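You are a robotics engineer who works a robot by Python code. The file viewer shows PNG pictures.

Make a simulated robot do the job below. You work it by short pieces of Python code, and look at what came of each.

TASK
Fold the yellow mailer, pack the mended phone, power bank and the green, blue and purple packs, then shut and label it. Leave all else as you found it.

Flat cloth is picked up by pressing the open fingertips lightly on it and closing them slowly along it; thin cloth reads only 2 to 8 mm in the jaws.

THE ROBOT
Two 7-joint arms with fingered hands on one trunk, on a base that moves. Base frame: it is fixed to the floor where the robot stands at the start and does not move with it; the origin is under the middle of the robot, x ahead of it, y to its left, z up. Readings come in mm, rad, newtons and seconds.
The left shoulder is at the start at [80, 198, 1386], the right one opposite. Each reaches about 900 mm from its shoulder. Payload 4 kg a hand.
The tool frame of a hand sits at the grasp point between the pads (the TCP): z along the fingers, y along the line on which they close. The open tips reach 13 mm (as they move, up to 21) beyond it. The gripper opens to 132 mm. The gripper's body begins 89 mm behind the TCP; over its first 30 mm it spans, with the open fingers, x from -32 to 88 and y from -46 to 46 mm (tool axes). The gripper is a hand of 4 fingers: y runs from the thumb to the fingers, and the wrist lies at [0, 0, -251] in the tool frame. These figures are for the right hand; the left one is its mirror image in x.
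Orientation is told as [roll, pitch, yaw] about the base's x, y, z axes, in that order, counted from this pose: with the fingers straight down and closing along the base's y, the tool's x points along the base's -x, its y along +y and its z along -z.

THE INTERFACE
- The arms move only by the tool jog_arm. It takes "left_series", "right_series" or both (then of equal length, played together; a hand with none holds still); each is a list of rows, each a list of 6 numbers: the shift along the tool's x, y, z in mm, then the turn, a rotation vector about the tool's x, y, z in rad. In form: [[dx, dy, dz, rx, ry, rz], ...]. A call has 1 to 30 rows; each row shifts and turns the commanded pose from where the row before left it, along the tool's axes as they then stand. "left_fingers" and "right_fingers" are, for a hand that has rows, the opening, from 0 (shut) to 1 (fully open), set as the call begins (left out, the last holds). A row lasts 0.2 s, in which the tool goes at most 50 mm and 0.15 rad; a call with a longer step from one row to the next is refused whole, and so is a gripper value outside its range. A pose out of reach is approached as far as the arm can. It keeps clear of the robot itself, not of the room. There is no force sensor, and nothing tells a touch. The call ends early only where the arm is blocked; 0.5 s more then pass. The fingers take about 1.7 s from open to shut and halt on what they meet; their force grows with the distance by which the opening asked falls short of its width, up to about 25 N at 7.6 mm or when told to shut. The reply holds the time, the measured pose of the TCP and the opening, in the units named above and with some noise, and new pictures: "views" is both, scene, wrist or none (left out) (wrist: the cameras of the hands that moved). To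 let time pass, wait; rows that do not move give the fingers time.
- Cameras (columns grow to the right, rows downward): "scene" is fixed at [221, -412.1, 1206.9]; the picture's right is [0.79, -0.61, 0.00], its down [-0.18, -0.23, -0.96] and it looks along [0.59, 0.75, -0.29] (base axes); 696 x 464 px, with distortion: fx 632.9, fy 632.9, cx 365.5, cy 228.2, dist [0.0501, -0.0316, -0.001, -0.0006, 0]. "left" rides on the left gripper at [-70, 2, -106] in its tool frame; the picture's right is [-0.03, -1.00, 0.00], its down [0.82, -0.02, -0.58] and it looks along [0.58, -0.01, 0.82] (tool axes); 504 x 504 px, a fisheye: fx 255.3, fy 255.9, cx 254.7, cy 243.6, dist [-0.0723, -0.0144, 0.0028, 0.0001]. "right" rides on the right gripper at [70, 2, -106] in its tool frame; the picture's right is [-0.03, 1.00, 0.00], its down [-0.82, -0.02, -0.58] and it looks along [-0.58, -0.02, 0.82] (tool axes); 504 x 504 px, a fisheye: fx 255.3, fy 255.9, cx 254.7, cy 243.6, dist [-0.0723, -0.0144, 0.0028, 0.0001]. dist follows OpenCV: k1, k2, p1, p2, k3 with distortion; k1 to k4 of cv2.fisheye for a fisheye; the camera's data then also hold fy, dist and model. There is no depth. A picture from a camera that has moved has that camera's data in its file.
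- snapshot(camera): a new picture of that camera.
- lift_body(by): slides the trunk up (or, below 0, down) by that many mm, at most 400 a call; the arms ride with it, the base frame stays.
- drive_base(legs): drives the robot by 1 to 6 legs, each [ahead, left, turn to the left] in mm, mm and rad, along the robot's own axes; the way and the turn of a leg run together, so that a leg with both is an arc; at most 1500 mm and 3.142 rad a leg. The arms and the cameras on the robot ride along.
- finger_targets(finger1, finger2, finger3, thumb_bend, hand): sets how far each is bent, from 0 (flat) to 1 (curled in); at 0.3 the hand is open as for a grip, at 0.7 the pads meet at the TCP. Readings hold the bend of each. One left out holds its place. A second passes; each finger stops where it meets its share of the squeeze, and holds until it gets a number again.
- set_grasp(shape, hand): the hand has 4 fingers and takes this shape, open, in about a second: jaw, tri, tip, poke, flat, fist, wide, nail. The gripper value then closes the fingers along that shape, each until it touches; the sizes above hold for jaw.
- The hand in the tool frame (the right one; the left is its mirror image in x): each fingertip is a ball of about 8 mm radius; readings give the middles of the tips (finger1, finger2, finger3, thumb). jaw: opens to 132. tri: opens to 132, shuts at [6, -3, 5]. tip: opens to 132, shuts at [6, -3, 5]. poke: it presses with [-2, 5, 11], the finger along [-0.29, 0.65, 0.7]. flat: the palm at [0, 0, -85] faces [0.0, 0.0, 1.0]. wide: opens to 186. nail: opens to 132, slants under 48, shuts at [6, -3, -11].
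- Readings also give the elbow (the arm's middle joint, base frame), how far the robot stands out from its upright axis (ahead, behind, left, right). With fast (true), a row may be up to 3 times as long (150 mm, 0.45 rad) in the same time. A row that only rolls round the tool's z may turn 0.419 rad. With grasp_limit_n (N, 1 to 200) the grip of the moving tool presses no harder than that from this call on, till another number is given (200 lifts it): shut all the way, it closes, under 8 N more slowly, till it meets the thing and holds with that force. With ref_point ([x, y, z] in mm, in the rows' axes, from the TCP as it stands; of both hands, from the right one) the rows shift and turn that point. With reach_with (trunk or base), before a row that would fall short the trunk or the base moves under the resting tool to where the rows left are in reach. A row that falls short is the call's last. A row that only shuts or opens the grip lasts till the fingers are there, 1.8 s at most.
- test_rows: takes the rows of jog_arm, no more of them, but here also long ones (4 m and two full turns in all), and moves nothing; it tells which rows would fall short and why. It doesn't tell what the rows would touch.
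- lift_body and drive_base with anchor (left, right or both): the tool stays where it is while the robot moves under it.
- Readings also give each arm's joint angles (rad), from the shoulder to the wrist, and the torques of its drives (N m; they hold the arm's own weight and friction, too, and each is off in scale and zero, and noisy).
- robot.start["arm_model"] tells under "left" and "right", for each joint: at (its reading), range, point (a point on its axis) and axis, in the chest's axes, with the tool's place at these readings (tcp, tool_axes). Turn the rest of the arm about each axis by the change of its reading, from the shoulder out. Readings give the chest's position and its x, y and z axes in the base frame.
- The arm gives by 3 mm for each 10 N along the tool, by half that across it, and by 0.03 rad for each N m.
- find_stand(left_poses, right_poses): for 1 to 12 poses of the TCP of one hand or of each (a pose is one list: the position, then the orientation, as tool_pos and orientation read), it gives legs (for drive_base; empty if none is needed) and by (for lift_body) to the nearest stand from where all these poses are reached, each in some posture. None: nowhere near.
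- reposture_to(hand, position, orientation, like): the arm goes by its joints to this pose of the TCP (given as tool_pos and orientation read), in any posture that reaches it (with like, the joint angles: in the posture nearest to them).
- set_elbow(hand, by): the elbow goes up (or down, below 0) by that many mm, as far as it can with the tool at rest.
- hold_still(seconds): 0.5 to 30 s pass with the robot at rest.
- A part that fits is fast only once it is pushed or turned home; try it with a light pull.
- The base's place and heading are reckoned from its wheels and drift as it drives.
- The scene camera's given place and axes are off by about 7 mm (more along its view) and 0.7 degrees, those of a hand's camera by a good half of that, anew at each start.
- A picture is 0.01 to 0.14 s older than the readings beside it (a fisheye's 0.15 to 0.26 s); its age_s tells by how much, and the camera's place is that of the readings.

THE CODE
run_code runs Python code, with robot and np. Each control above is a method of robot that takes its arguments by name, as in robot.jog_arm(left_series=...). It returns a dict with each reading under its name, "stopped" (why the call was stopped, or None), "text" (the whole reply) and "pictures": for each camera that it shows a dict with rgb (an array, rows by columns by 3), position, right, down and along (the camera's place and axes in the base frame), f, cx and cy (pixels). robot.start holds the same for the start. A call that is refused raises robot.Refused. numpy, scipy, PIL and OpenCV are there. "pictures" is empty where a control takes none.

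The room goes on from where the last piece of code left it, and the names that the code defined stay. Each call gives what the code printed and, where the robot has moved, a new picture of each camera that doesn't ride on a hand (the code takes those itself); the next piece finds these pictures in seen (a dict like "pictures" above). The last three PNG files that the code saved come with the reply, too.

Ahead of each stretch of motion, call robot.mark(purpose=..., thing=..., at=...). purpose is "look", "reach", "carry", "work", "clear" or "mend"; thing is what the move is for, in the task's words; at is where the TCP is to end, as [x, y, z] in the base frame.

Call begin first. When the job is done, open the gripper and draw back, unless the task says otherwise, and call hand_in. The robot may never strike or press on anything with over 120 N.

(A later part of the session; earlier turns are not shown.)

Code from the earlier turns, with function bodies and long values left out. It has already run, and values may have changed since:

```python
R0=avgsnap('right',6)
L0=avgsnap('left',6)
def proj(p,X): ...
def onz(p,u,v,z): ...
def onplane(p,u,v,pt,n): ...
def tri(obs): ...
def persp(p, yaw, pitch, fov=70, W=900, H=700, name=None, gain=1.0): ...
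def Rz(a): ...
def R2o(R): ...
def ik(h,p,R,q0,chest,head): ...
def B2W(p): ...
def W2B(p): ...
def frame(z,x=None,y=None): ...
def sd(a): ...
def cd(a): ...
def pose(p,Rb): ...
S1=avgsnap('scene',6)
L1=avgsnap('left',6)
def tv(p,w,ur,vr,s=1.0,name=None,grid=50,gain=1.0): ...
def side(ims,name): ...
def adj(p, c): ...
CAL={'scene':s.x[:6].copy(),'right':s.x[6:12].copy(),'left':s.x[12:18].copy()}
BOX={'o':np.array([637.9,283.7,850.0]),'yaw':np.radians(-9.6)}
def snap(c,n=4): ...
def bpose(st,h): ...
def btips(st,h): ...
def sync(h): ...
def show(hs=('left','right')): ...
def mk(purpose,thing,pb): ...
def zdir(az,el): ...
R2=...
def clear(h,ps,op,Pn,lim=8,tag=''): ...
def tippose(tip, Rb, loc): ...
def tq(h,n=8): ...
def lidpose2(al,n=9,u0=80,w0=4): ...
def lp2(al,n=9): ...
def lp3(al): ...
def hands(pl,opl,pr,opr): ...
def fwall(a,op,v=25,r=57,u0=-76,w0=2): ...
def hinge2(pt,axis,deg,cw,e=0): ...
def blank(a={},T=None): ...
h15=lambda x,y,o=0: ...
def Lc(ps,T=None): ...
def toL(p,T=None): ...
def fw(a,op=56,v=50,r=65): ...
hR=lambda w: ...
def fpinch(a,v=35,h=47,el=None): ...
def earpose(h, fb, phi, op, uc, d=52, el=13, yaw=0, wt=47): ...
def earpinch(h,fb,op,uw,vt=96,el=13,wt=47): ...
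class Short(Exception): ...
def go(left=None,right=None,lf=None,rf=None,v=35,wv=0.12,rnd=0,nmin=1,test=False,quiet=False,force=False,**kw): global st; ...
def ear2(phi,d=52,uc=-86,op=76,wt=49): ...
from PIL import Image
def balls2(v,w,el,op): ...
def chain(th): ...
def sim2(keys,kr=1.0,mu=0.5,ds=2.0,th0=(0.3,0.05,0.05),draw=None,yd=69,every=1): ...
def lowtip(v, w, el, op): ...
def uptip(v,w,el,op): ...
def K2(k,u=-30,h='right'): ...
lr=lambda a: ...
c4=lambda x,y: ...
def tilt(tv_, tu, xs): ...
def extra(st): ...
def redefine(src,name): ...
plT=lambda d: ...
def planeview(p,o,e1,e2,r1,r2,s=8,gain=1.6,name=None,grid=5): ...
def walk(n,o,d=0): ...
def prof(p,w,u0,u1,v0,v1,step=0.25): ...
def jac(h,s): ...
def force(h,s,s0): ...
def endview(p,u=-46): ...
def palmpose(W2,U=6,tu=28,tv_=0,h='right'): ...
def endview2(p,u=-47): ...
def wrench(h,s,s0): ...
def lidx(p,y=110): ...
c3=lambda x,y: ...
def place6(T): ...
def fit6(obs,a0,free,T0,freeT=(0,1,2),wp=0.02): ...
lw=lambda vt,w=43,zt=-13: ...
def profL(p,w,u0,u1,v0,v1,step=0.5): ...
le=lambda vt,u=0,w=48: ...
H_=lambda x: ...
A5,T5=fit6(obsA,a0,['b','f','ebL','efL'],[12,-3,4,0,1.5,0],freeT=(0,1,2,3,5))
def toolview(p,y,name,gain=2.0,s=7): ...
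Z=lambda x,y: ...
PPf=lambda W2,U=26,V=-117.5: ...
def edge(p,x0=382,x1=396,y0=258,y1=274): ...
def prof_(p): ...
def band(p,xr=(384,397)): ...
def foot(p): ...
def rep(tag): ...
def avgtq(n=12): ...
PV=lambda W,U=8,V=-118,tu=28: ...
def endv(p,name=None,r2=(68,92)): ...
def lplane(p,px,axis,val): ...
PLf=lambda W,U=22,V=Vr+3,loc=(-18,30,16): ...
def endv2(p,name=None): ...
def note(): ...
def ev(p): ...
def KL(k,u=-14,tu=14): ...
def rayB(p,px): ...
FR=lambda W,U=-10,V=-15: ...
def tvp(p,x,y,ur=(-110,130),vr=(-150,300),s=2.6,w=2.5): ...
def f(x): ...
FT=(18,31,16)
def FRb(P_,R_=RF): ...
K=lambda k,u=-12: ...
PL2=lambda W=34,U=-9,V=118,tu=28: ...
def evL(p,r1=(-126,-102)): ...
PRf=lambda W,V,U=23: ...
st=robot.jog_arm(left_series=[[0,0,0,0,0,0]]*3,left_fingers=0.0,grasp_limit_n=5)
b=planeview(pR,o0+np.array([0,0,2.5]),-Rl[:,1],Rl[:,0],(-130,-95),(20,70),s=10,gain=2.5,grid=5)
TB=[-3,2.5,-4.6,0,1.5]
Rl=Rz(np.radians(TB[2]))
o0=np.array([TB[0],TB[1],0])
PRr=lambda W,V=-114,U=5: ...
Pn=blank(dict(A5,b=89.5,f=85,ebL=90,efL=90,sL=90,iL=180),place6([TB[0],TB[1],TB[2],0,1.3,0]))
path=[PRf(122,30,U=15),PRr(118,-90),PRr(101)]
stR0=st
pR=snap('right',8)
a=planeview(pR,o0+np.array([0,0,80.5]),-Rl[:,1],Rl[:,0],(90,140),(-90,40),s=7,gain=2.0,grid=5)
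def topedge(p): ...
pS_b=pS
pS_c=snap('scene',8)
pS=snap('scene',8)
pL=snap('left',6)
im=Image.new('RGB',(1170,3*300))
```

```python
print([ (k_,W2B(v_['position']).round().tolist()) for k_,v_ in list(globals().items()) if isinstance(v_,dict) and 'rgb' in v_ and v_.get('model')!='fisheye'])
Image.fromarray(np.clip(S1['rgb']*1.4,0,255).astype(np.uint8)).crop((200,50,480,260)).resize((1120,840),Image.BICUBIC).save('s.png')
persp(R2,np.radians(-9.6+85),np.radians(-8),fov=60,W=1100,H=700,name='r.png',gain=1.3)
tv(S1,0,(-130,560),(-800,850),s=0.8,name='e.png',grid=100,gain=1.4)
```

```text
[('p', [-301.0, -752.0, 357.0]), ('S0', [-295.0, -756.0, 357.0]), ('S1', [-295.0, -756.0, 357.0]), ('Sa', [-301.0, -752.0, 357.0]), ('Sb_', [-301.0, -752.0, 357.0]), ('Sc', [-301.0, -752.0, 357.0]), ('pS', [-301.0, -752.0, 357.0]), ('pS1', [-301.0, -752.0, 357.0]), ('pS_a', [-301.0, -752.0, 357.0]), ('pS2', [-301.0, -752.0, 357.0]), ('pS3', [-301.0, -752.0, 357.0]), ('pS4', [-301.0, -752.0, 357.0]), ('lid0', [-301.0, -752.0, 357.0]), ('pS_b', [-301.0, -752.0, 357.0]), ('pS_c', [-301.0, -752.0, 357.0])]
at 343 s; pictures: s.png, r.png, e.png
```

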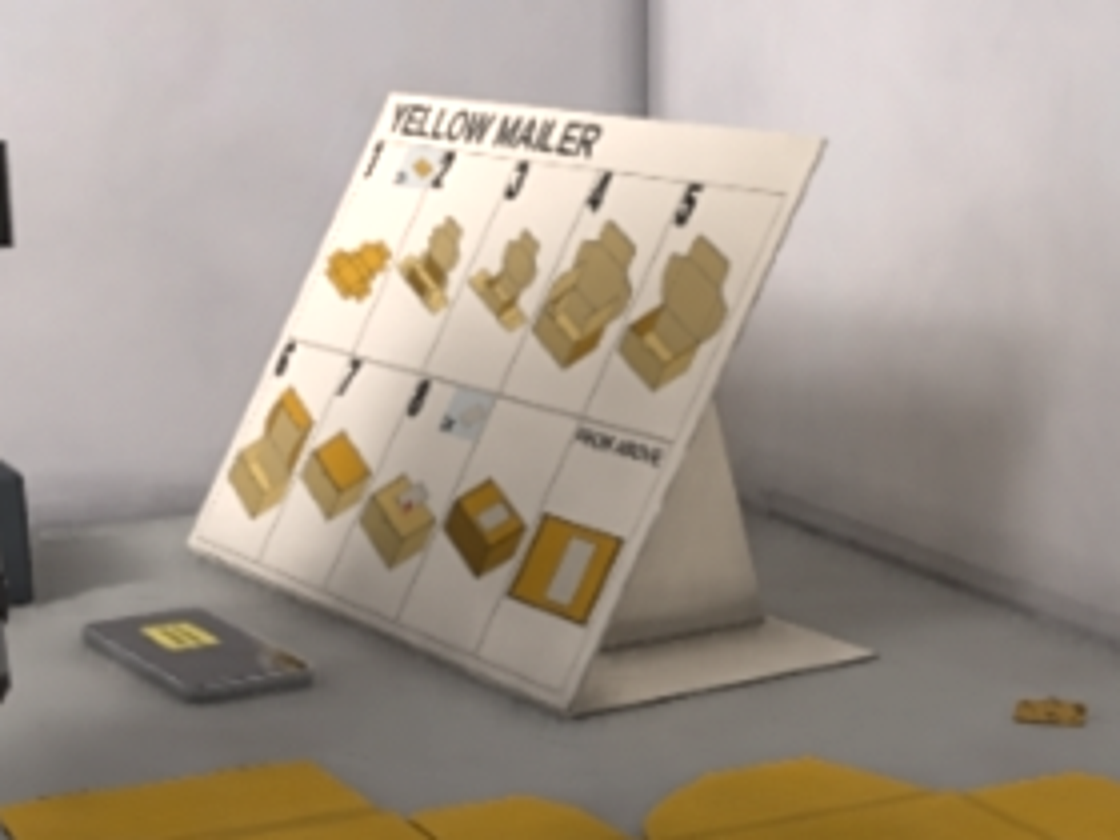

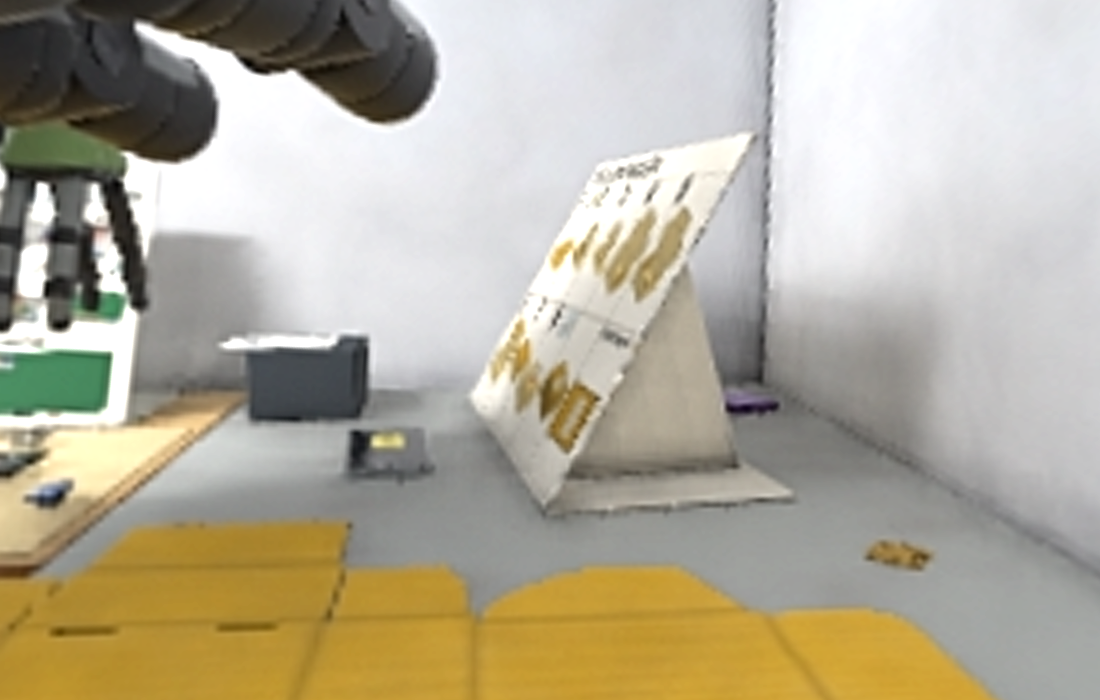

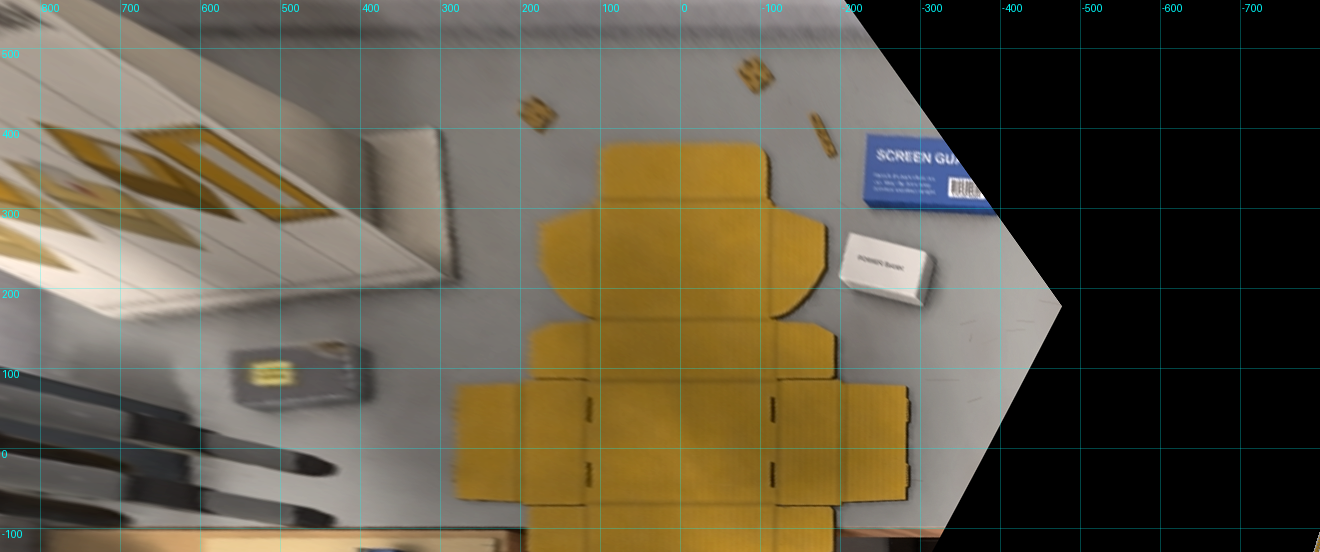

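```python
def ppx(p,yaw,pitch,fov,W,H,x,y):
    a=np.array([np.cos(pitch)*np.cos(yaw),np.cos(pitch)*np.sin(yaw),np.sin(pitch)]); r=np.array([np.sin(yaw),-np.cos(yaw),0]); d=np.cross(a,r); f=W/2/np.tan(np.radians(fov)/2)
    return proj(p,p['position']+a*f+(x-W/2)*r+(y-H/2)*d)[0]
Q=lambda x,y:ppx(R2,np.radians(-9.6+85),np.radians(-8),60,1100,700,x,y)
S=lambda x,y:(200+x/4-.5,50+y/4-.5)
Sadj=adj(S1,CAL['scene'])
print(W2B(R2['position']))
for nm_,a,b in (('corner',Q(765,383),S(655,470)),('card FR',Q(547,515),S(572,716)),('card BR',Q(793,497),S(877,657)),('card TR',Q(753,133),S(828,138)),('card TL',Q(598,163),S(390,93)),('card FL',Q(470,402),S(188,548)),('strut foot',Q(738,465),S(764,622)),('scrap',Q(898,556),S(1050,712))):
    print(nm_,W2B(onz(R2,*a,850)).round(),W2B(onz(Sadj,*b,850)).round(),'tri',np.round(W2B(tri([(R2,*a),(Sadj,*b)])[0] if isinstance(tri([(R2,*a),(Sadj,*b)]),tuple) else tri([(R2,*a),(Sadj,*b)]))))
for x,y in ((727,412),(752,412),(778,408),(730,390),(752,390)): print((x,y),W2B(onz(R2,*Q(x,y),850)).round(),W2B(onz(R2,*Q(x,y),865)).round())
c=Q(750,400); print(c)
Image.fromarray(np.clip(R2['rgb']*1.5,0,255).astype(np.uint8)).crop((int(c[0])-20,int(c[1])-16,int(c[0])+20,int(c[1])+16)).rotate(180).resize((1000,800),Image.BICUBIC).save('r.png')
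print(robot.start['text'])
```

```text
[ 147.45 -354.86  205.96]
corner [516. 788.   0.] [516. 787.   0.] tri [516. 787.   0.]
card FR [201. 283.   0.] [208. 290.   0.] tri [201. 276.   4.]
card BR [386. 310.   0.] [393. 310.   0.] tri [377. 285.   8.]
card TR [ -571. -2737.     0.] [2204. 3292.    0.] tri [343. 290. 264.]
card TL [ -370. -4117.     0.] [1997. 4886.    0.] tri [294. 708. 264.]
card FL [150. 697.   0.] [154. 710.   0.] tri [150. 697.   2.]
strut foot [372. 404.   0.] [377. 398.   0.] tri [363. 374.   8.]
scrap [408. 184.   0.] [414. 189.   0.] tri [404. 175.   5.]
(727, 412) [421. 618.   0.] [401. 547.  15.]
(752, 412) [448. 615.   0.] [426. 545.  15.]
(778, 408) [482. 634.   0.] [458. 562.  15.]
(730, 390) [460. 744.   0.] [437. 664.  15.]
(752, 390) [486. 742.   0.] [461. 662.  15.]
[201.63 107.35]
time: 0.0
left_tool_pos: [348.0, 400.4, 994.8]
left_orientation: [0.0, 0.0, 0.001]
left_gripper_width: 132.0
left_shape: jaw
left_bend: [0.3, 0.3, 0.3, 0.3]
left_fingertips: [[-18.3, 74.5, 5.5], [17.8, 73.7, 5.0], [18.6, -73.5, 5.4], [-17.9, -73.8, 4.4]]
left_joint angles: [0.651, -0.688, 1.478, 1.171, 1.038, -2.569, 1.958]
left_joint torques: [0.85, 6.42, 12.42, 5.7, -0.09, 0.02, -0.02]
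left_elbow: [111.3, 220.4, 1161.1]
right_tool_pos: [317.1, 33.1, 1015.0]
right_orientation: [-0.001, 0.003, -0.001]
right_gripper_width: 131.9
right_shape: jaw
right_bend: [0.3, 0.3, 0.3, 0.3]
right_fingertips: [[18.5, 73.8, 5.0], [-18.6, 74.6, 4.4], [-18.3, -74.0, 4.7], [18.2, -74.0, 5.2]]
right_joint angles: [-0.771, -0.639, 1.408, 1.292, 1.847, 2.861, 1.047]
right_joint torques: [-0.97, 7.45, 10.09, 7.51, -0.14, -0.13, 0.12]
right_elbow: [111.3, -167.6, 1158.8]
trunk travel left (down, up): [-795.0, 45.0]
robot x, y, heading: [-1.5, 3.3, 0.004]
stands out: [442.0, 275.0, 484.0, 352.0]
chest position: [0.7, 1.5, 1386.1]
chest axes: [[1.0, 0.0, -0.001], [0.0, 1.0, -0.0008], [0.001, 0.0008, 1.0]]
at 343 s; pictures: r.png
```

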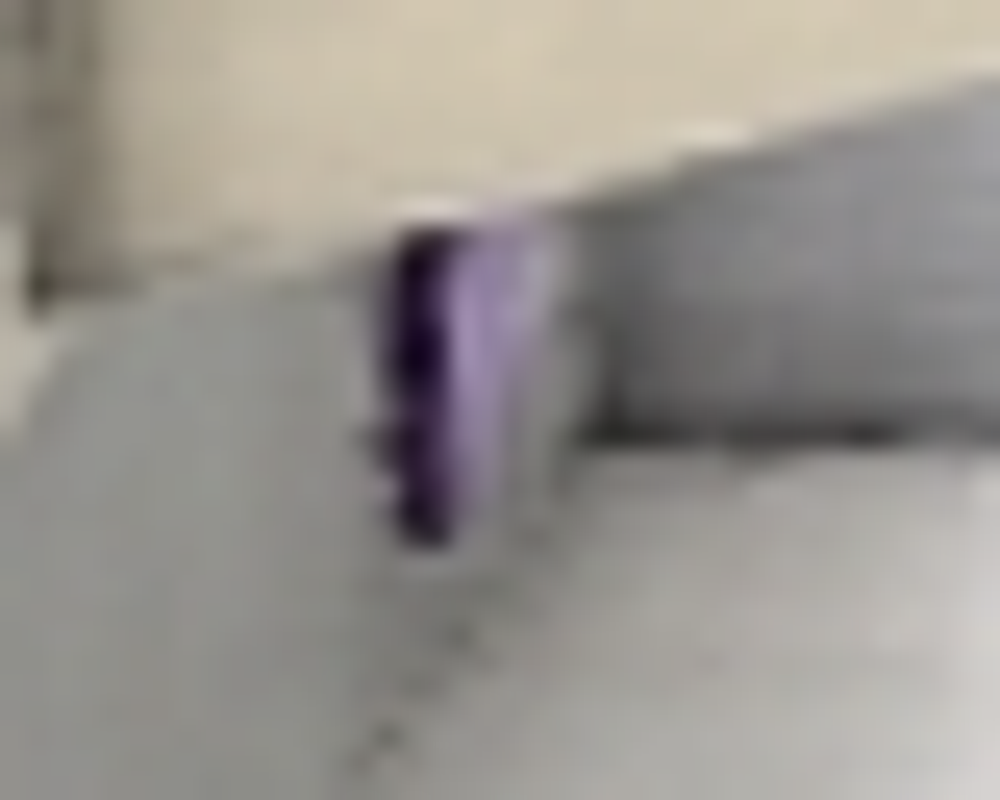

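```python
Image.fromarray(np.clip(L0['rgb']*1.8,0,255).astype(np.uint8)).resize((1008,1008),Image.LANCZOS).save('l.png')
Image.fromarray(np.clip(L1['rgb']*1.8,0,255).astype(np.uint8)).resize((1008,1008),Image.LANCZOS).save('r.png')
Image.fromarray(np.clip(S1['rgb']*2.5,0,255).astype(np.uint8)).resize((1392,928),Image.LANCZOS).save('s.png')
for tl in (0,15,40):
    Rb=frame(zdir(38,90-tl),y=(-sd(38),cd(38),0))
    p_,R_=pose((440,655,12),Rb)
    try:
        r=robot.find_stand(left_poses=[[float(x) for x in np.r_[p_,R2o(R_)]]]); print(tl,r['text'])
    except Exception as e: print(e)
print(robot.start['arm_model']['left'])
```

```text
0 legs: None
by: None
15 legs: [[375.0, 0.0, 0.0]]
by: -200.0
40 legs: [[375.0, 0.0, 0.0]]
by: -200.0
{'at': [0.65048, -0.68783, 1.47777, 1.17112, 1.03777, -2.56843, 1.95808], 'range': [[-1.8675, 1.8675], [-1.15192, 2.16421], [-0.45379, 1.65806], [0.03491, 2.56563], [-2.86234, 2.86234], [-2.86234, 2.86234], [-3.00197, 3.00197]], 'point': [[78.5, 196.4, 100.4], [78.6, 196.5, 0.4], [-6.1, 132.0, -129.5], [109.1, 219.7, -222.0], [191.9, 282.7, -218.0], [344.5, 398.8, -138.8], [344.6, 398.9, -208.8]], 'axis': [[-0.001, -0.0008, 1.0], [0.6056, -0.7958, 0.0], [0.6056, -0.7958, 0.0], [0.6056, -0.7958, 0.0], [-0.7356, -0.5598, -0.3816], [-0.3279, -0.8025, 0.4985], [-0.0012, -0.0016, 1.0]], 'slides': [False, False, False, False, False, False, False], 'tcp': [344.8, 399.2, -390.2], 'tool_axes': [[-1.0, 0.0003, -0.0012], [0.0003, 1.0, 0.0016], [0.0012, 0.0016, -1.0]]}
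at 343 s; pictures: scene, l.png, r.png, s.png
```

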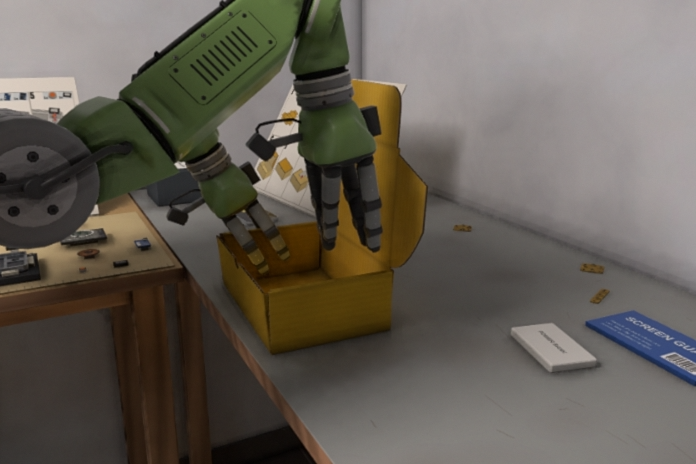

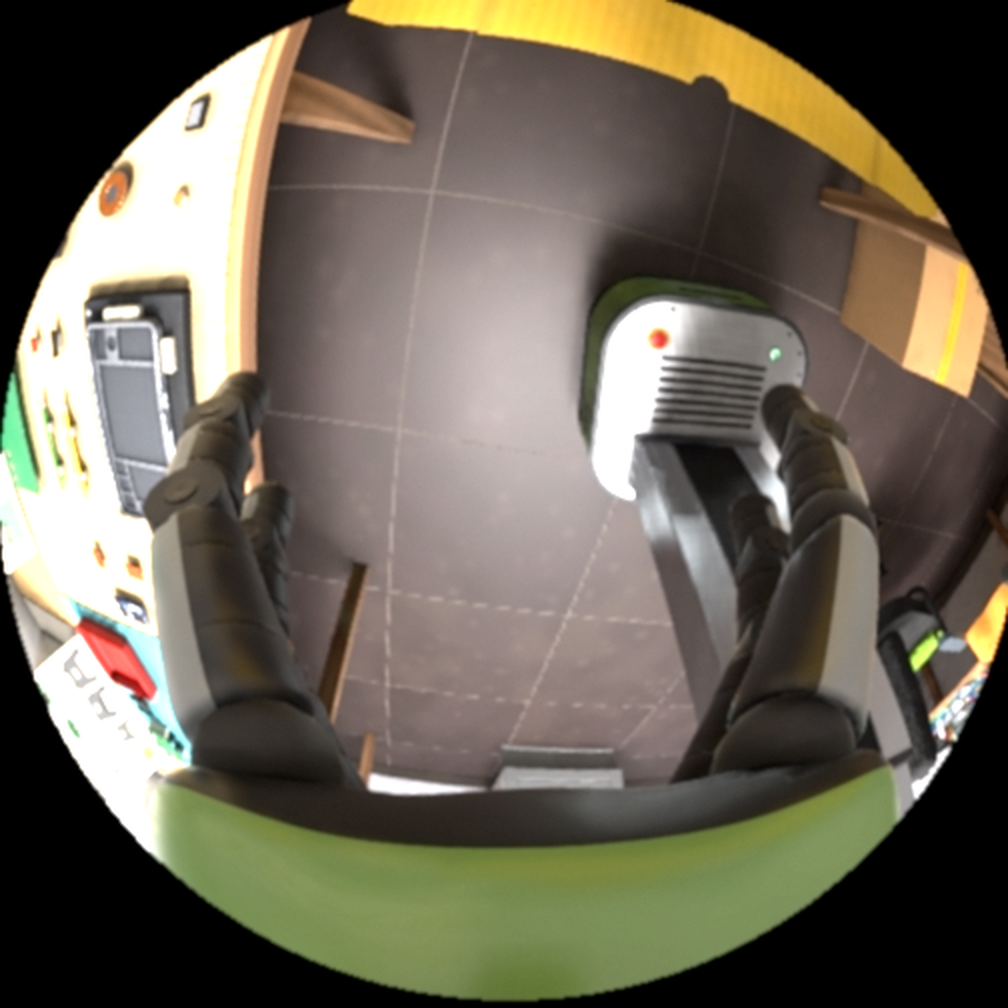

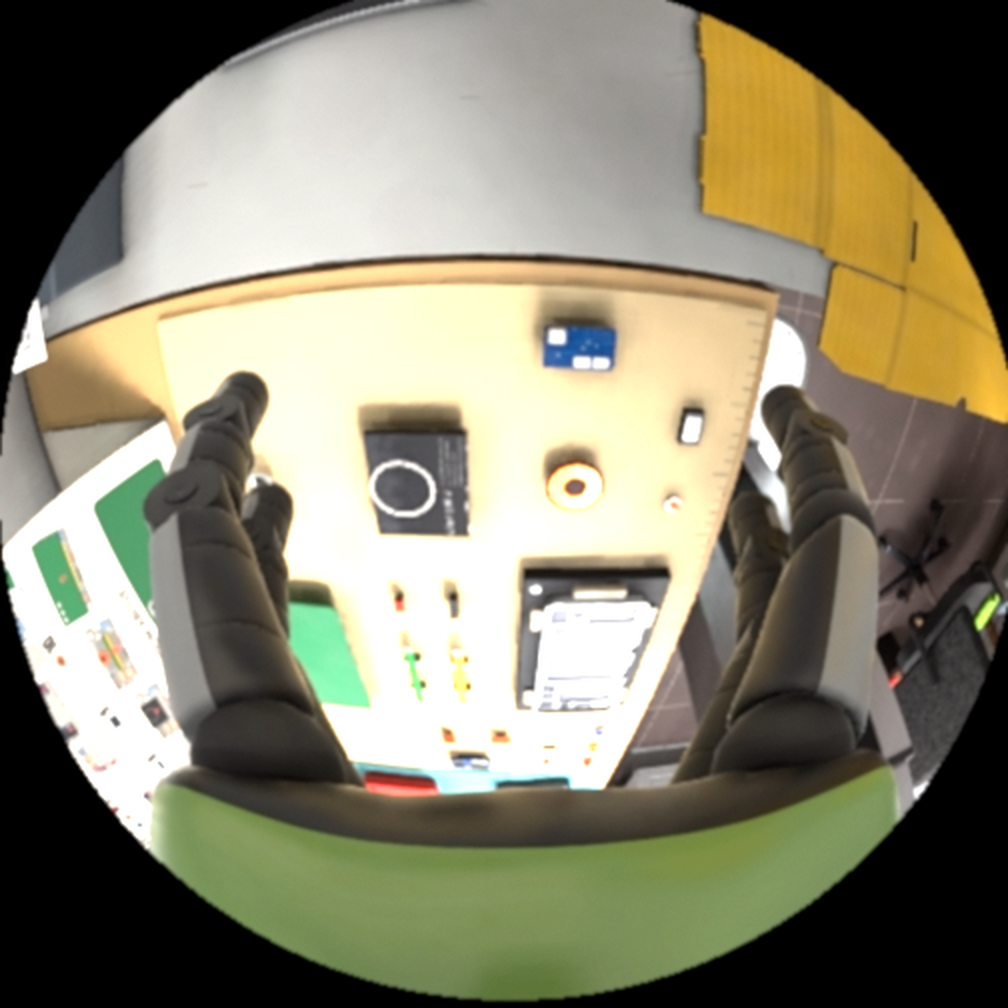

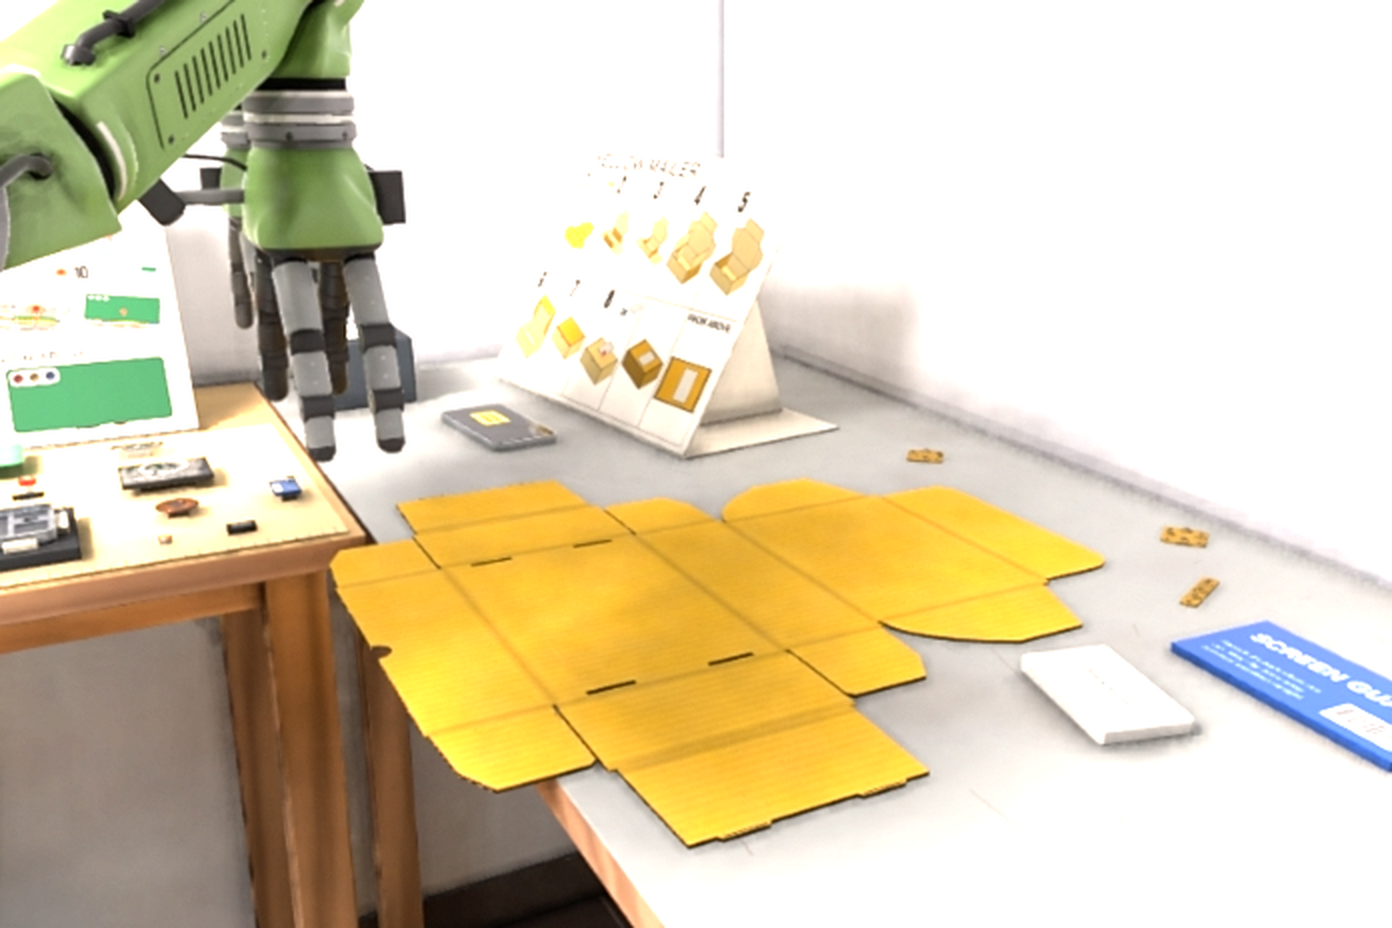

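```python
L0a=adj(L0,CAL['left'])
for z in (150,200,250,300,350):
    a=onz(L0a,H_(658),H_(358),z); b=onz(L0a,H_(765),H_(367),z); print(z,a.round(),b.round(),'col',onz(L0a,H_(637),H_(437),z).round(),onz(L0a,H_(668),H_(441),z).round(),'front',onz(L0a,H_(700),H_(300),z).round(),'left',onz(L0a,H_(595),H_(430),z).round())
print('floor outline',[onz(L0a,H_(x),H_(y),40).round() for x,y in ((580,400),(590,310),(630,278),(700,283),(765,303))])
print('bench leg',[W2B(onz(L0a,H_(x),H_(y),0)).round() for x,y in ((415,124),(412,142),(368,565),(352,562))],'table leg',W2B(onz(L0a,H_(822),H_(195),0)).round())
# column's front-left edge higher up
for px in ((668,441),(700,560),(728,660)):
    print([onplane(L0a,H_(px[0]),H_(px[1]),np.array([0,y,0]),np.array([0,1,0])).round() for y in (70,100)])
for px in ((637,437),(660,570),(690,690)):
    print([onplane(L0a,H_(px[0]),H_(px[1]),np.array([0,y,0]),np.array([0,1,0])).round() for y in (120,140)])
Image.fromarray(np.clip(L0['rgb']*2.6,0,255).astype(np.uint8)).crop((280,120,480,420)).resize((700,1050),Image.BICUBIC).save('l.png')
Image.fromarray(np.clip(R0['rgb']*1.8,0,255).astype(np.uint8)).resize((1008,1008),Image.LANCZOS).save('r.png')
```

```text
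150 [ 75.  94. 150.] [  83. -166.  150.] col [-112.  113.  150.] [-119.   38.  150.] front [211.  20. 150.] left [-99. 209. 150.]
200 [ 93. 110. 200.] [ 101. -136.  200.] col [-85. 128. 200.] [-91.  58. 200.] front [222.  40. 200.] left [-72. 219. 200.]
250 [111. 126. 250.] [ 118. -106.  250.] col [-57. 144. 250.] [-63.  77. 250.] front [233.  60. 250.] left [-45. 230. 250.]
300 [129. 143. 300.] [135. -76. 300.] col [-29. 159. 300.] [-35.  96. 300.] front [244.  80. 300.] left [-18. 240. 300.]
350 [147. 159. 350.] [153. -46. 350.] col [ -1. 174. 350.] [ -7. 115. 350.] front [254. 101. 350.] left [  9. 250. 350.]
floor outline [array([-81., 230.,  40.]), array([137., 225.,  40.]), array([218., 144.,  40.]), array([228., -19.,  40.]), array([ 208., -197.,   40.])]
bench leg [array([-125.,  307., -850.]), array([-170.,  304., -850.]), array([-1371.,   309.,  -850.]), array([-1371.,   361.,  -850.])] table leg [   7. -652. -850.]
[array([-73.,  70., 232.]), array([-29., 100., 310.])]
[array([-139.,   70.,  513.]), array([-90., 100., 566.])]
[array([-160.,   70.,  711.]), array([-108.,  100.,  746.])]
[array([-99., 120., 173.]), array([-63., 140., 238.])]
[array([-201.,  120.,  472.]), array([-158.,  140.,  516.])]
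[array([-211.,  120.,  726.]), array([-167.,  140.,  752.])]
at 343 s; pictures: l.png, r.png
```

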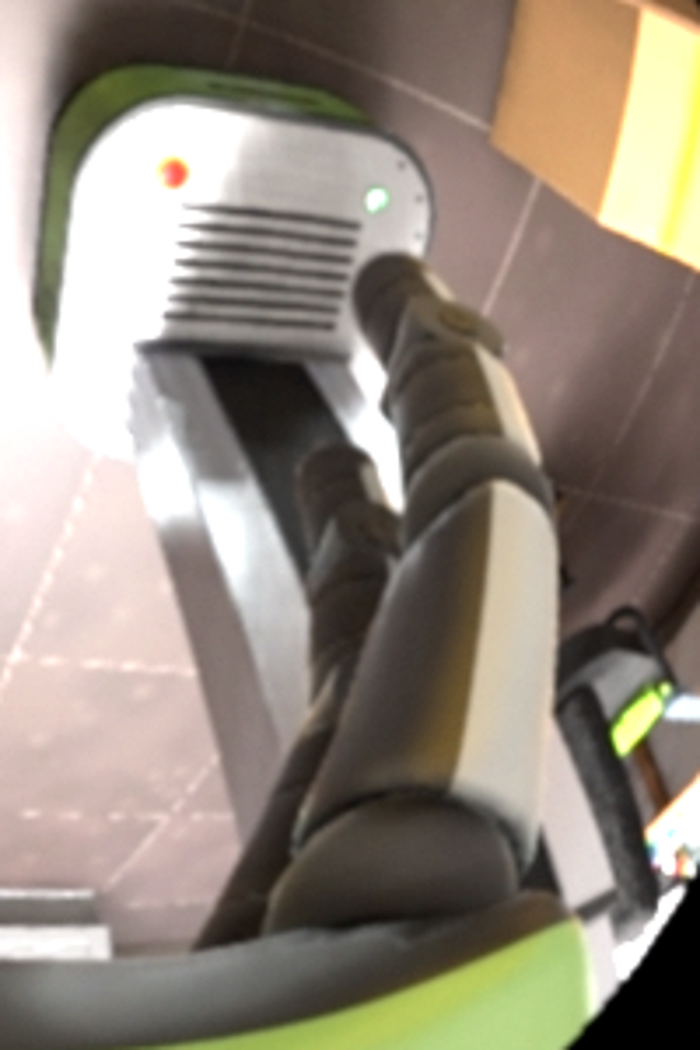

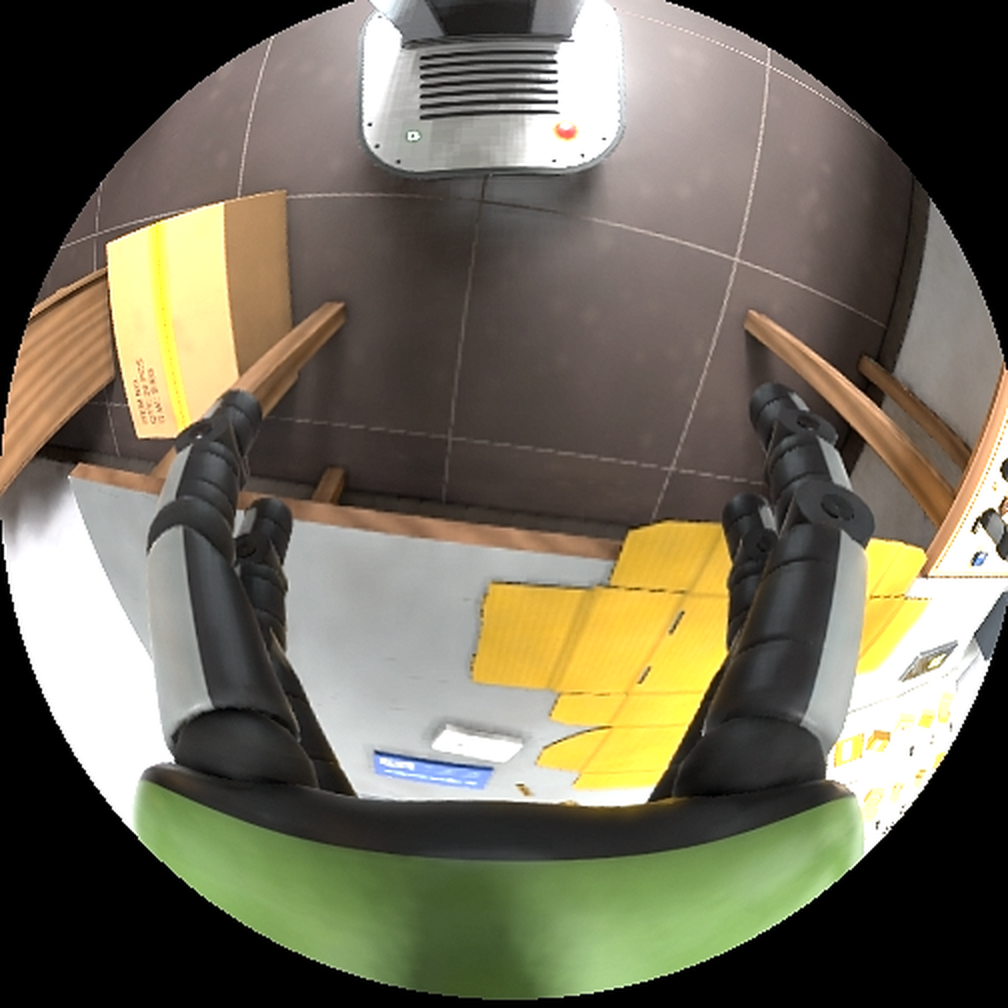

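```python
def ikat(h,ps,stand,cz,q0,head=0):
    ch=B2W([stand[0],stand[1],0]); ch[2]=cz; hd=BOX['yaw']+np.radians(head)
    best=None
    for q in q0:
        q1,e1,e2,J=ik(h,*pose(*ps),np.array(q,float),ch,hd)
        if best is None or e1+200*e2<best[1]+200*best[2]-0.5: best=(q1,e1,e2,J)
    return best
qR=[st['right_joint angles'],[0,0.3,0.8,0.8,1.2,-2.2,1.5],[0,0.3,0.8,0.8,1.2,-2.2,-1.5]]; qL=[st['left_joint angles'],[0,0.3,0.8,0.8,1.2,-2.2,1.5],[0,0.3,0.8,0.8,1.2,-2.2,-1.5]]
V=lambda az:frame((0,0,-1),x=(cd(az),sd(az),0))
for stand,cz in (((-490,-20),1290),((-400,-20),1290),((-340,-20),1290),((-340,-20),1400),((-300,-20),1400)):
    print(stand,cz)
    for nm_,h,ps in (('box R',"right",((-3,0,20),V(-94))),('box R hi',"right",((-3,0,125),V(-94))),('blue',"right",((335,-310,14),V(-92))),('green',"right",((177,-568,14),V(-90))),('pb',"right",((210,-255,14),V(-105))),('phone',"left",((75,470,14),V(-85))),('box L',"left",((-3,0,25),V(-94))),('box L hi',"left",((-3,0,125),V(-94)))):
        q,e1,e2,J=ikat(h,ps,stand,cz,qR if h=='right' else qL); print('  ',nm_,q.round(2),round(e1,1),round(e2,2),'elbow',W2B(J[3]).round())
```

```text
(-490, -20) 1290
   box R [-0.49  0.03  0.93  0.94  0.95 -2.45 -1.63] 0.0 0.0 elbow [-268. -142.  205.]
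   box R hi [-0.49  0.03  1.28  0.75  1.3  -2.86 -1.28] 0.0 0.0 elbow [-255. -135.  265.]
   blue [ 0.12  1.3  -0.21  0.33  0.37 -1.32 -2.86] 56.2 0.3 elbow [ -86. -258.  350.]
   green [ 0.54  1.33 -0.21  0.28  0.44 -1.47  3.  ] 24.1 0.15 elbow [-129. -389.  358.]
   pb [ 0.06  1.22 -0.12  0.35  0.53 -1.74 -2.4 ] 0.1 0.0 elbow [ -88. -238.  339.]
   phone [ 0.54  0.63  0.4   0.71  0.76 -2.17 -2.84] 0.0 0.0 elbow [-188.  312.  249.]
   box L [-0.41 -0.07  1.01  0.98  0.98 -2.49 -1.82] 0.0 0.0 elbow [-277.  119.  204.]
   box L hi [-0.41 -0.1   1.46  0.67  1.19 -2.75 -1.61] 0.0 0.0 elbow [-269.  115.  274.]
(-400, -20) 1290
   box R [-0.6  -0.32  1.09  1.19  1.06 -2.59 -1.41] 0.0 0.0 elbow [-246. -167.  186.]
   box R hi [-0.6  -0.43  1.66  0.84  1.3  -2.86 -1.17] 0.0 0.0 elbow [-239. -162.  265.]
   blue [ 0.14  1.3  -0.21  0.33  0.47 -1.58 -2.78] 16.0 0.09 elbow [   3. -264.  350.]
   green [ 0.62  1.1   0.24  0.03  0.51 -1.65  3.  ] 3.2 0.02 elbow [ -59. -405.  360.]
   pb [ 0.07  0.38  0.67  0.74  0.81 -2.25 -2.14] 0.0 0.0 elbow [ -95. -234.  233.]
   phone [ 0.64  0.22  0.69  0.98  0.93 -2.43 -2.76] 0.0 0.0 elbow [-167.  291.  203.]
   box L [-0.51 -0.48  1.26  1.16  1.02 -2.54 -1.69] 0.0 0.0 elbow [-263.  144.  198.]
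   box L hi [-0.51 -0.56  1.66  0.99  1.3  -2.86 -1.41] 4.4 0.02 elbow [-255.  140.  253.]
(-340, -20) 1290
   box R [-0.7  -0.52  1.16  1.35  1.09 -2.63 -1.28] 0.0 0.0 elbow [-227. -190.  181.]
   box R hi [-0.7  -0.71  1.66  1.16  1.3  -2.86 -1.07] 7.3 0.05 elbow [-225. -188.  244.]
   blue [ 0.15  0.89  0.24  0.47  0.63 -1.94 -2.63] 0.0 0.0 elbow [  33. -264.  294.]
   green [ 0.67  0.64  0.28  0.88  0.81 -2.26 -3.  ] 0.0 0.0 elbow [ -62. -378.  232.]
   pb [ 0.08  0.09  0.85  0.96  0.93 -2.43 -2.03] 0.0 0.0 elbow [ -90. -232.  203.]
   phone [ 0.72  0.01  0.81  1.13  1.02 -2.55 -2.75] 0.0 0.0 elbow [-148.  275.  185.]
   box L [-0.6  -0.73  1.35  1.32  1.01 -2.53 -1.61] 0.0 0.0 elbow [-248.  168.  199.]
   box L hi [-0.6  -0.85  1.66  1.31  1.3  -2.86 -1.31] 8.3 0.06 elbow [-245.  165.  239.]
(-340, -20) 1400
   box R [-0.7  -0.5   1.    1.19  0.7  -2.08 -1.67] 0.0 0.0 elbow [-238. -198.  273.]
   box R hi [-0.7  -0.52  1.15  1.35  1.07 -2.6  -1.3 ] 0.0 0.0 elbow [-228. -190.  289.]
   blue [ 0.15  1.12 -0.21  0.33  0.4  -1.41 -2.86] 9.0 0.05 elbow [  41. -265.  402.]
   green [ 0.67  0.7   0.27  0.42  0.5  -1.66  2.97] 0.0 0.0 elbow [ -52. -385.  356.]
   pb [ 0.08  0.12  0.7   0.78  0.63 -1.94 -2.33] 0.0 0.0 elbow [ -95. -231.  294.]
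   phone [ 0.72  0.28  0.07  1.4   0.77 -2.19 -3.  ] 0.0 0.0 elbow [-156.  268.  245.]
   box L [-0.6  -0.56  0.93  1.35  0.74 -2.14 -1.87] 0.0 0.0 elbow [-256.  173.  265.]
   box L hi [-0.6  -0.71  1.3   1.34  0.99 -2.5  -1.63] 0.0 0.0 elbow [-249.  169.  303.]
(-300, -20) 1400
   box R [-0.79 -0.62  1.02  1.28  0.7  -2.07 -1.58] 0.0 0.0 elbow [-220. -217.  273.]
   box R hi [-0.79 -0.65  1.17  1.45  1.07 -2.61 -1.21] 0.0 0.0 elbow [-211. -208.  289.]
   blue [ 0.16  0.74  0.19  0.45  0.5  -1.66 -2.77] 0.0 0.0 elbow [  45. -262.  356.]
   green [ 0.72  0.44  0.5   0.53  0.55 -1.78  2.98] 0.0 0.0 elbow [ -49. -370.  329.]
   pb [ 0.08 -0.07  0.8   0.91  0.66 -2.01 -2.3 ] 0.0 0.0 elbow [ -96. -229.  281.]
   phone [ 0.78 -0.27  1.28  0.47  0.55 -1.78  3.  ] 0.0 0.0 elbow [-138.  259.  330.]
   box L [-0.68 -0.69  0.96  1.44  0.73 -2.12 -1.8 ] 0.0 0.0 elbow [-242.  193.  268.]
   box L hi [-0.68 -0.85  1.32  1.45  0.97 -2.48 -1.56] 0.0 0.0 elbow [-235.  188.  306.]
at 343 s; pictures: none, as the robot has not moved
```

```python
for nm_,h,ps in (('box R',"right",((-3,0,20),V(86))),('box R hi',"right",((-3,0,125),V(86))),('blue',"right",((335,-310,14),V(88))),('green',"right",((177,-568,14),V(90))),('pb',"right",((210,-255,14),V(75))),('phone',"left",((75,470,14),V(95))),('phone hi',"left",((75,470,130),V(95))),('box L',"left",((-3,0,25),V(86))),('box L hi',"left",((-3,0,125),V(86)))):
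    q,e1,e2,J=ikat(h,ps,(-320,-20),1380,qR if h=='right' else qL); print('  ',nm_,q.round(2),round(e1,1),round(e2,2),'elbow',W2B(J[3]).round())
mk('clear','yellow mailer (left inner wall)',bpose(st,'left')[0]+[0,0,90])
st=robot.lift_body(by=90); print(st['stopped']); sync('left'); sync('right'); show()
pL=snap('left',4); pR=snap('right',4)
Image.fromarray(np.clip(pR['rgb']*1.3,0,255).astype(np.uint8)).resize((1008,1008),Image.LANCZOS).save('r.png')
Image.fromarray(np.clip(pL['rgb']*1.6,0,255).astype(np.uint8)).resize((1008,1008),Image.LANCZOS).save('l.png')
```

```text
box R [-0.74 -0.75  1.42  0.94  0.64 -1.96  1.45] 0.0 0.0 elbow [-229. -207.  298.]
   box R hi [-0.74 -0.85  1.66  1.04  0.86 -2.33  1.68] 0.0 0.0 elbow [-227. -205.  329.]
   blue [ 0.16  0.91  0.09  0.35  0.48 -1.61  0.36] 0.0 0.0 elbow [  49. -265.  367.]
   green [ 0.7   0.51  0.51  0.46  0.56 -1.79 -0.14] 0.0 0.0 elbow [ -54. -375.  327.]
   pb [ 0.08 -0.07  1.03  0.62  0.63 -1.93  0.81] 0.0 0.0 elbow [ -95. -230.  297.]
   phone [ 0.75 -0.14  0.95  0.84  0.68 -2.03  0.02] 0.0 0.0 elbow [-150.  261.  275.]
   phone hi [ 0.75 -0.24  1.4   0.69  0.87 -2.34  0.21] 0.0 0.0 elbow [-147.  264.  333.]
   box L [-0.64 -0.86  1.39  1.09  0.66 -2.    1.23] 0.0 0.0 elbow [-249.  183.  294.]
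   box L hi [-0.64 -0.98  1.66  1.17  0.87 -2.34  1.43] 0.0 0.0 elbow [-247.  181.  329.]
None
left tcp [ -5.3 122.5 126.5] z [ 0.46 -0.03 -0.89] x [ 0.88 -0.07  0.46] err [0. 0. 0.] 0.0 w 47.5 q [-0.14 -0.7   1.11  1.58  0.54 -1.82 -0.94]
right tcp [   3.7 -150.6  230.2] z [ 0.19 -0.03 -0.98] x [-0.98  0.08 -0.19] err [0. 0. 0.] 0.0 w 0.1 q [-0.23 -0.45  1.59  1.01  0.99 -2.6  -0.24]
t 344.9 chest [157.2, 337.0, 1377.5] stopped None
at 345 s; pictures: scene, r.png, l.png
```

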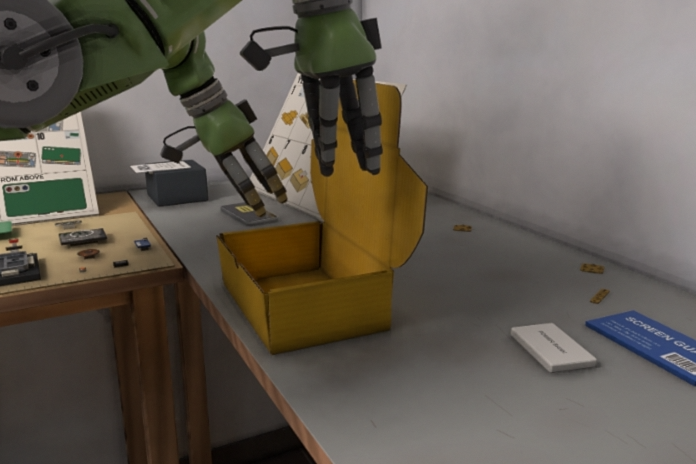

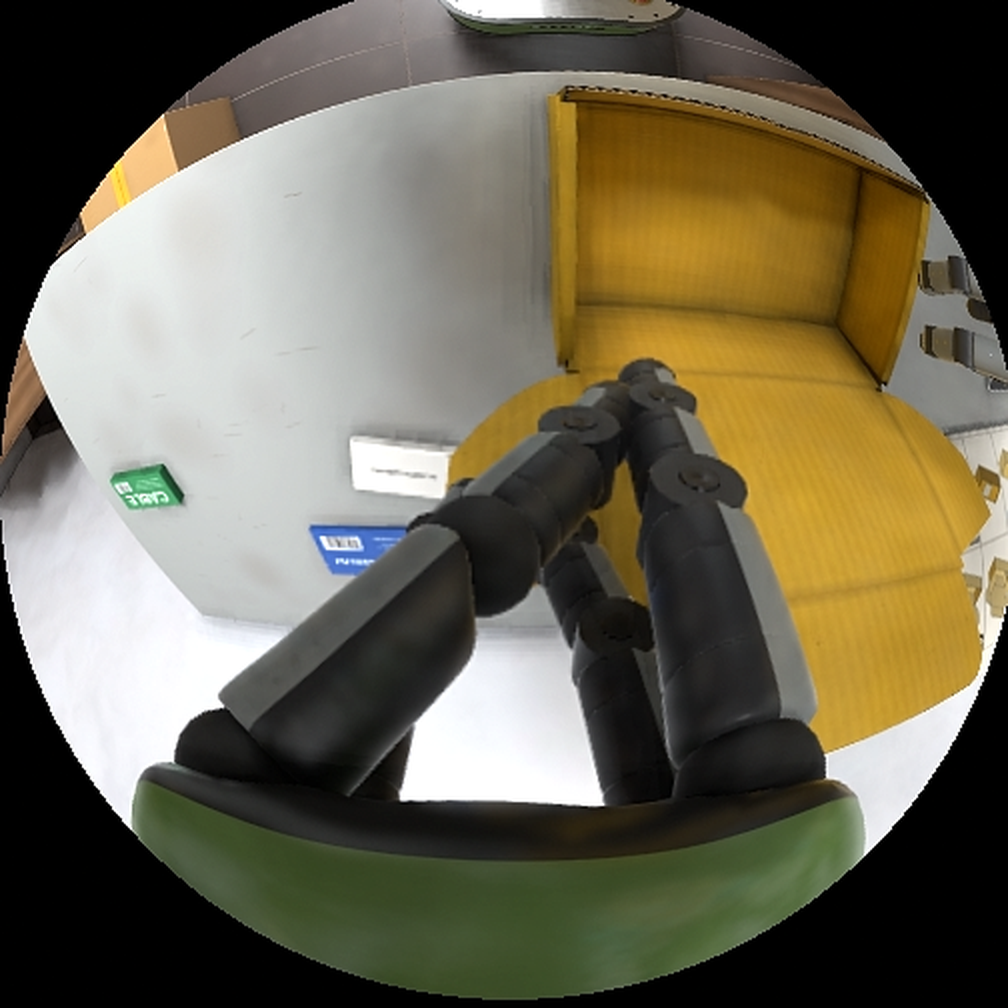

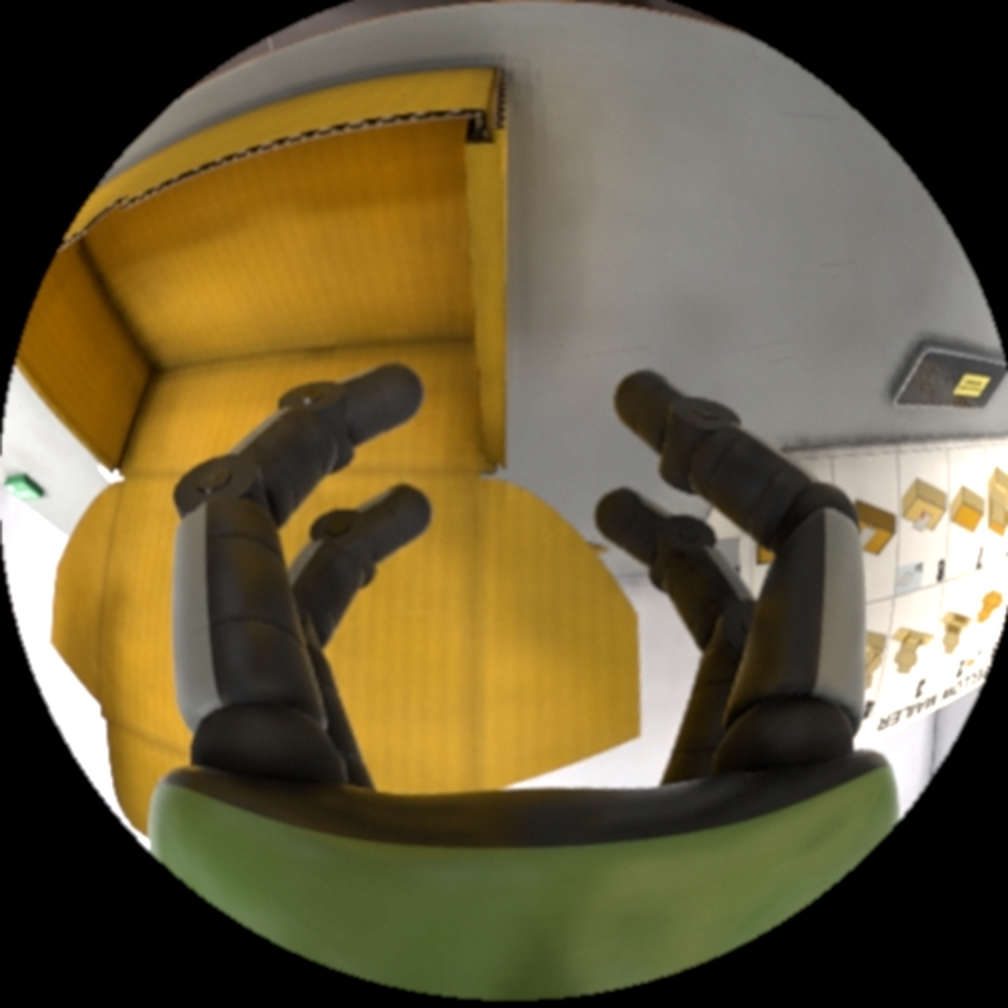

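```python
pS=snap('scene',6)
a=tv(pR,12,(100,440),(-680,-160),s=1.9,grid=20,gain=1.2); a.save('r.png')
tv(pS,12,(100,440),(-450,-160),s=2.4,grid=20,gain=1.5,name='s.png')
tv(pL,9,(0,160),(360,580),s=4,grid=20,gain=1.8,name='l.png')
```

```text
at 345 s; pictures: r.png, s.png, l.png
```

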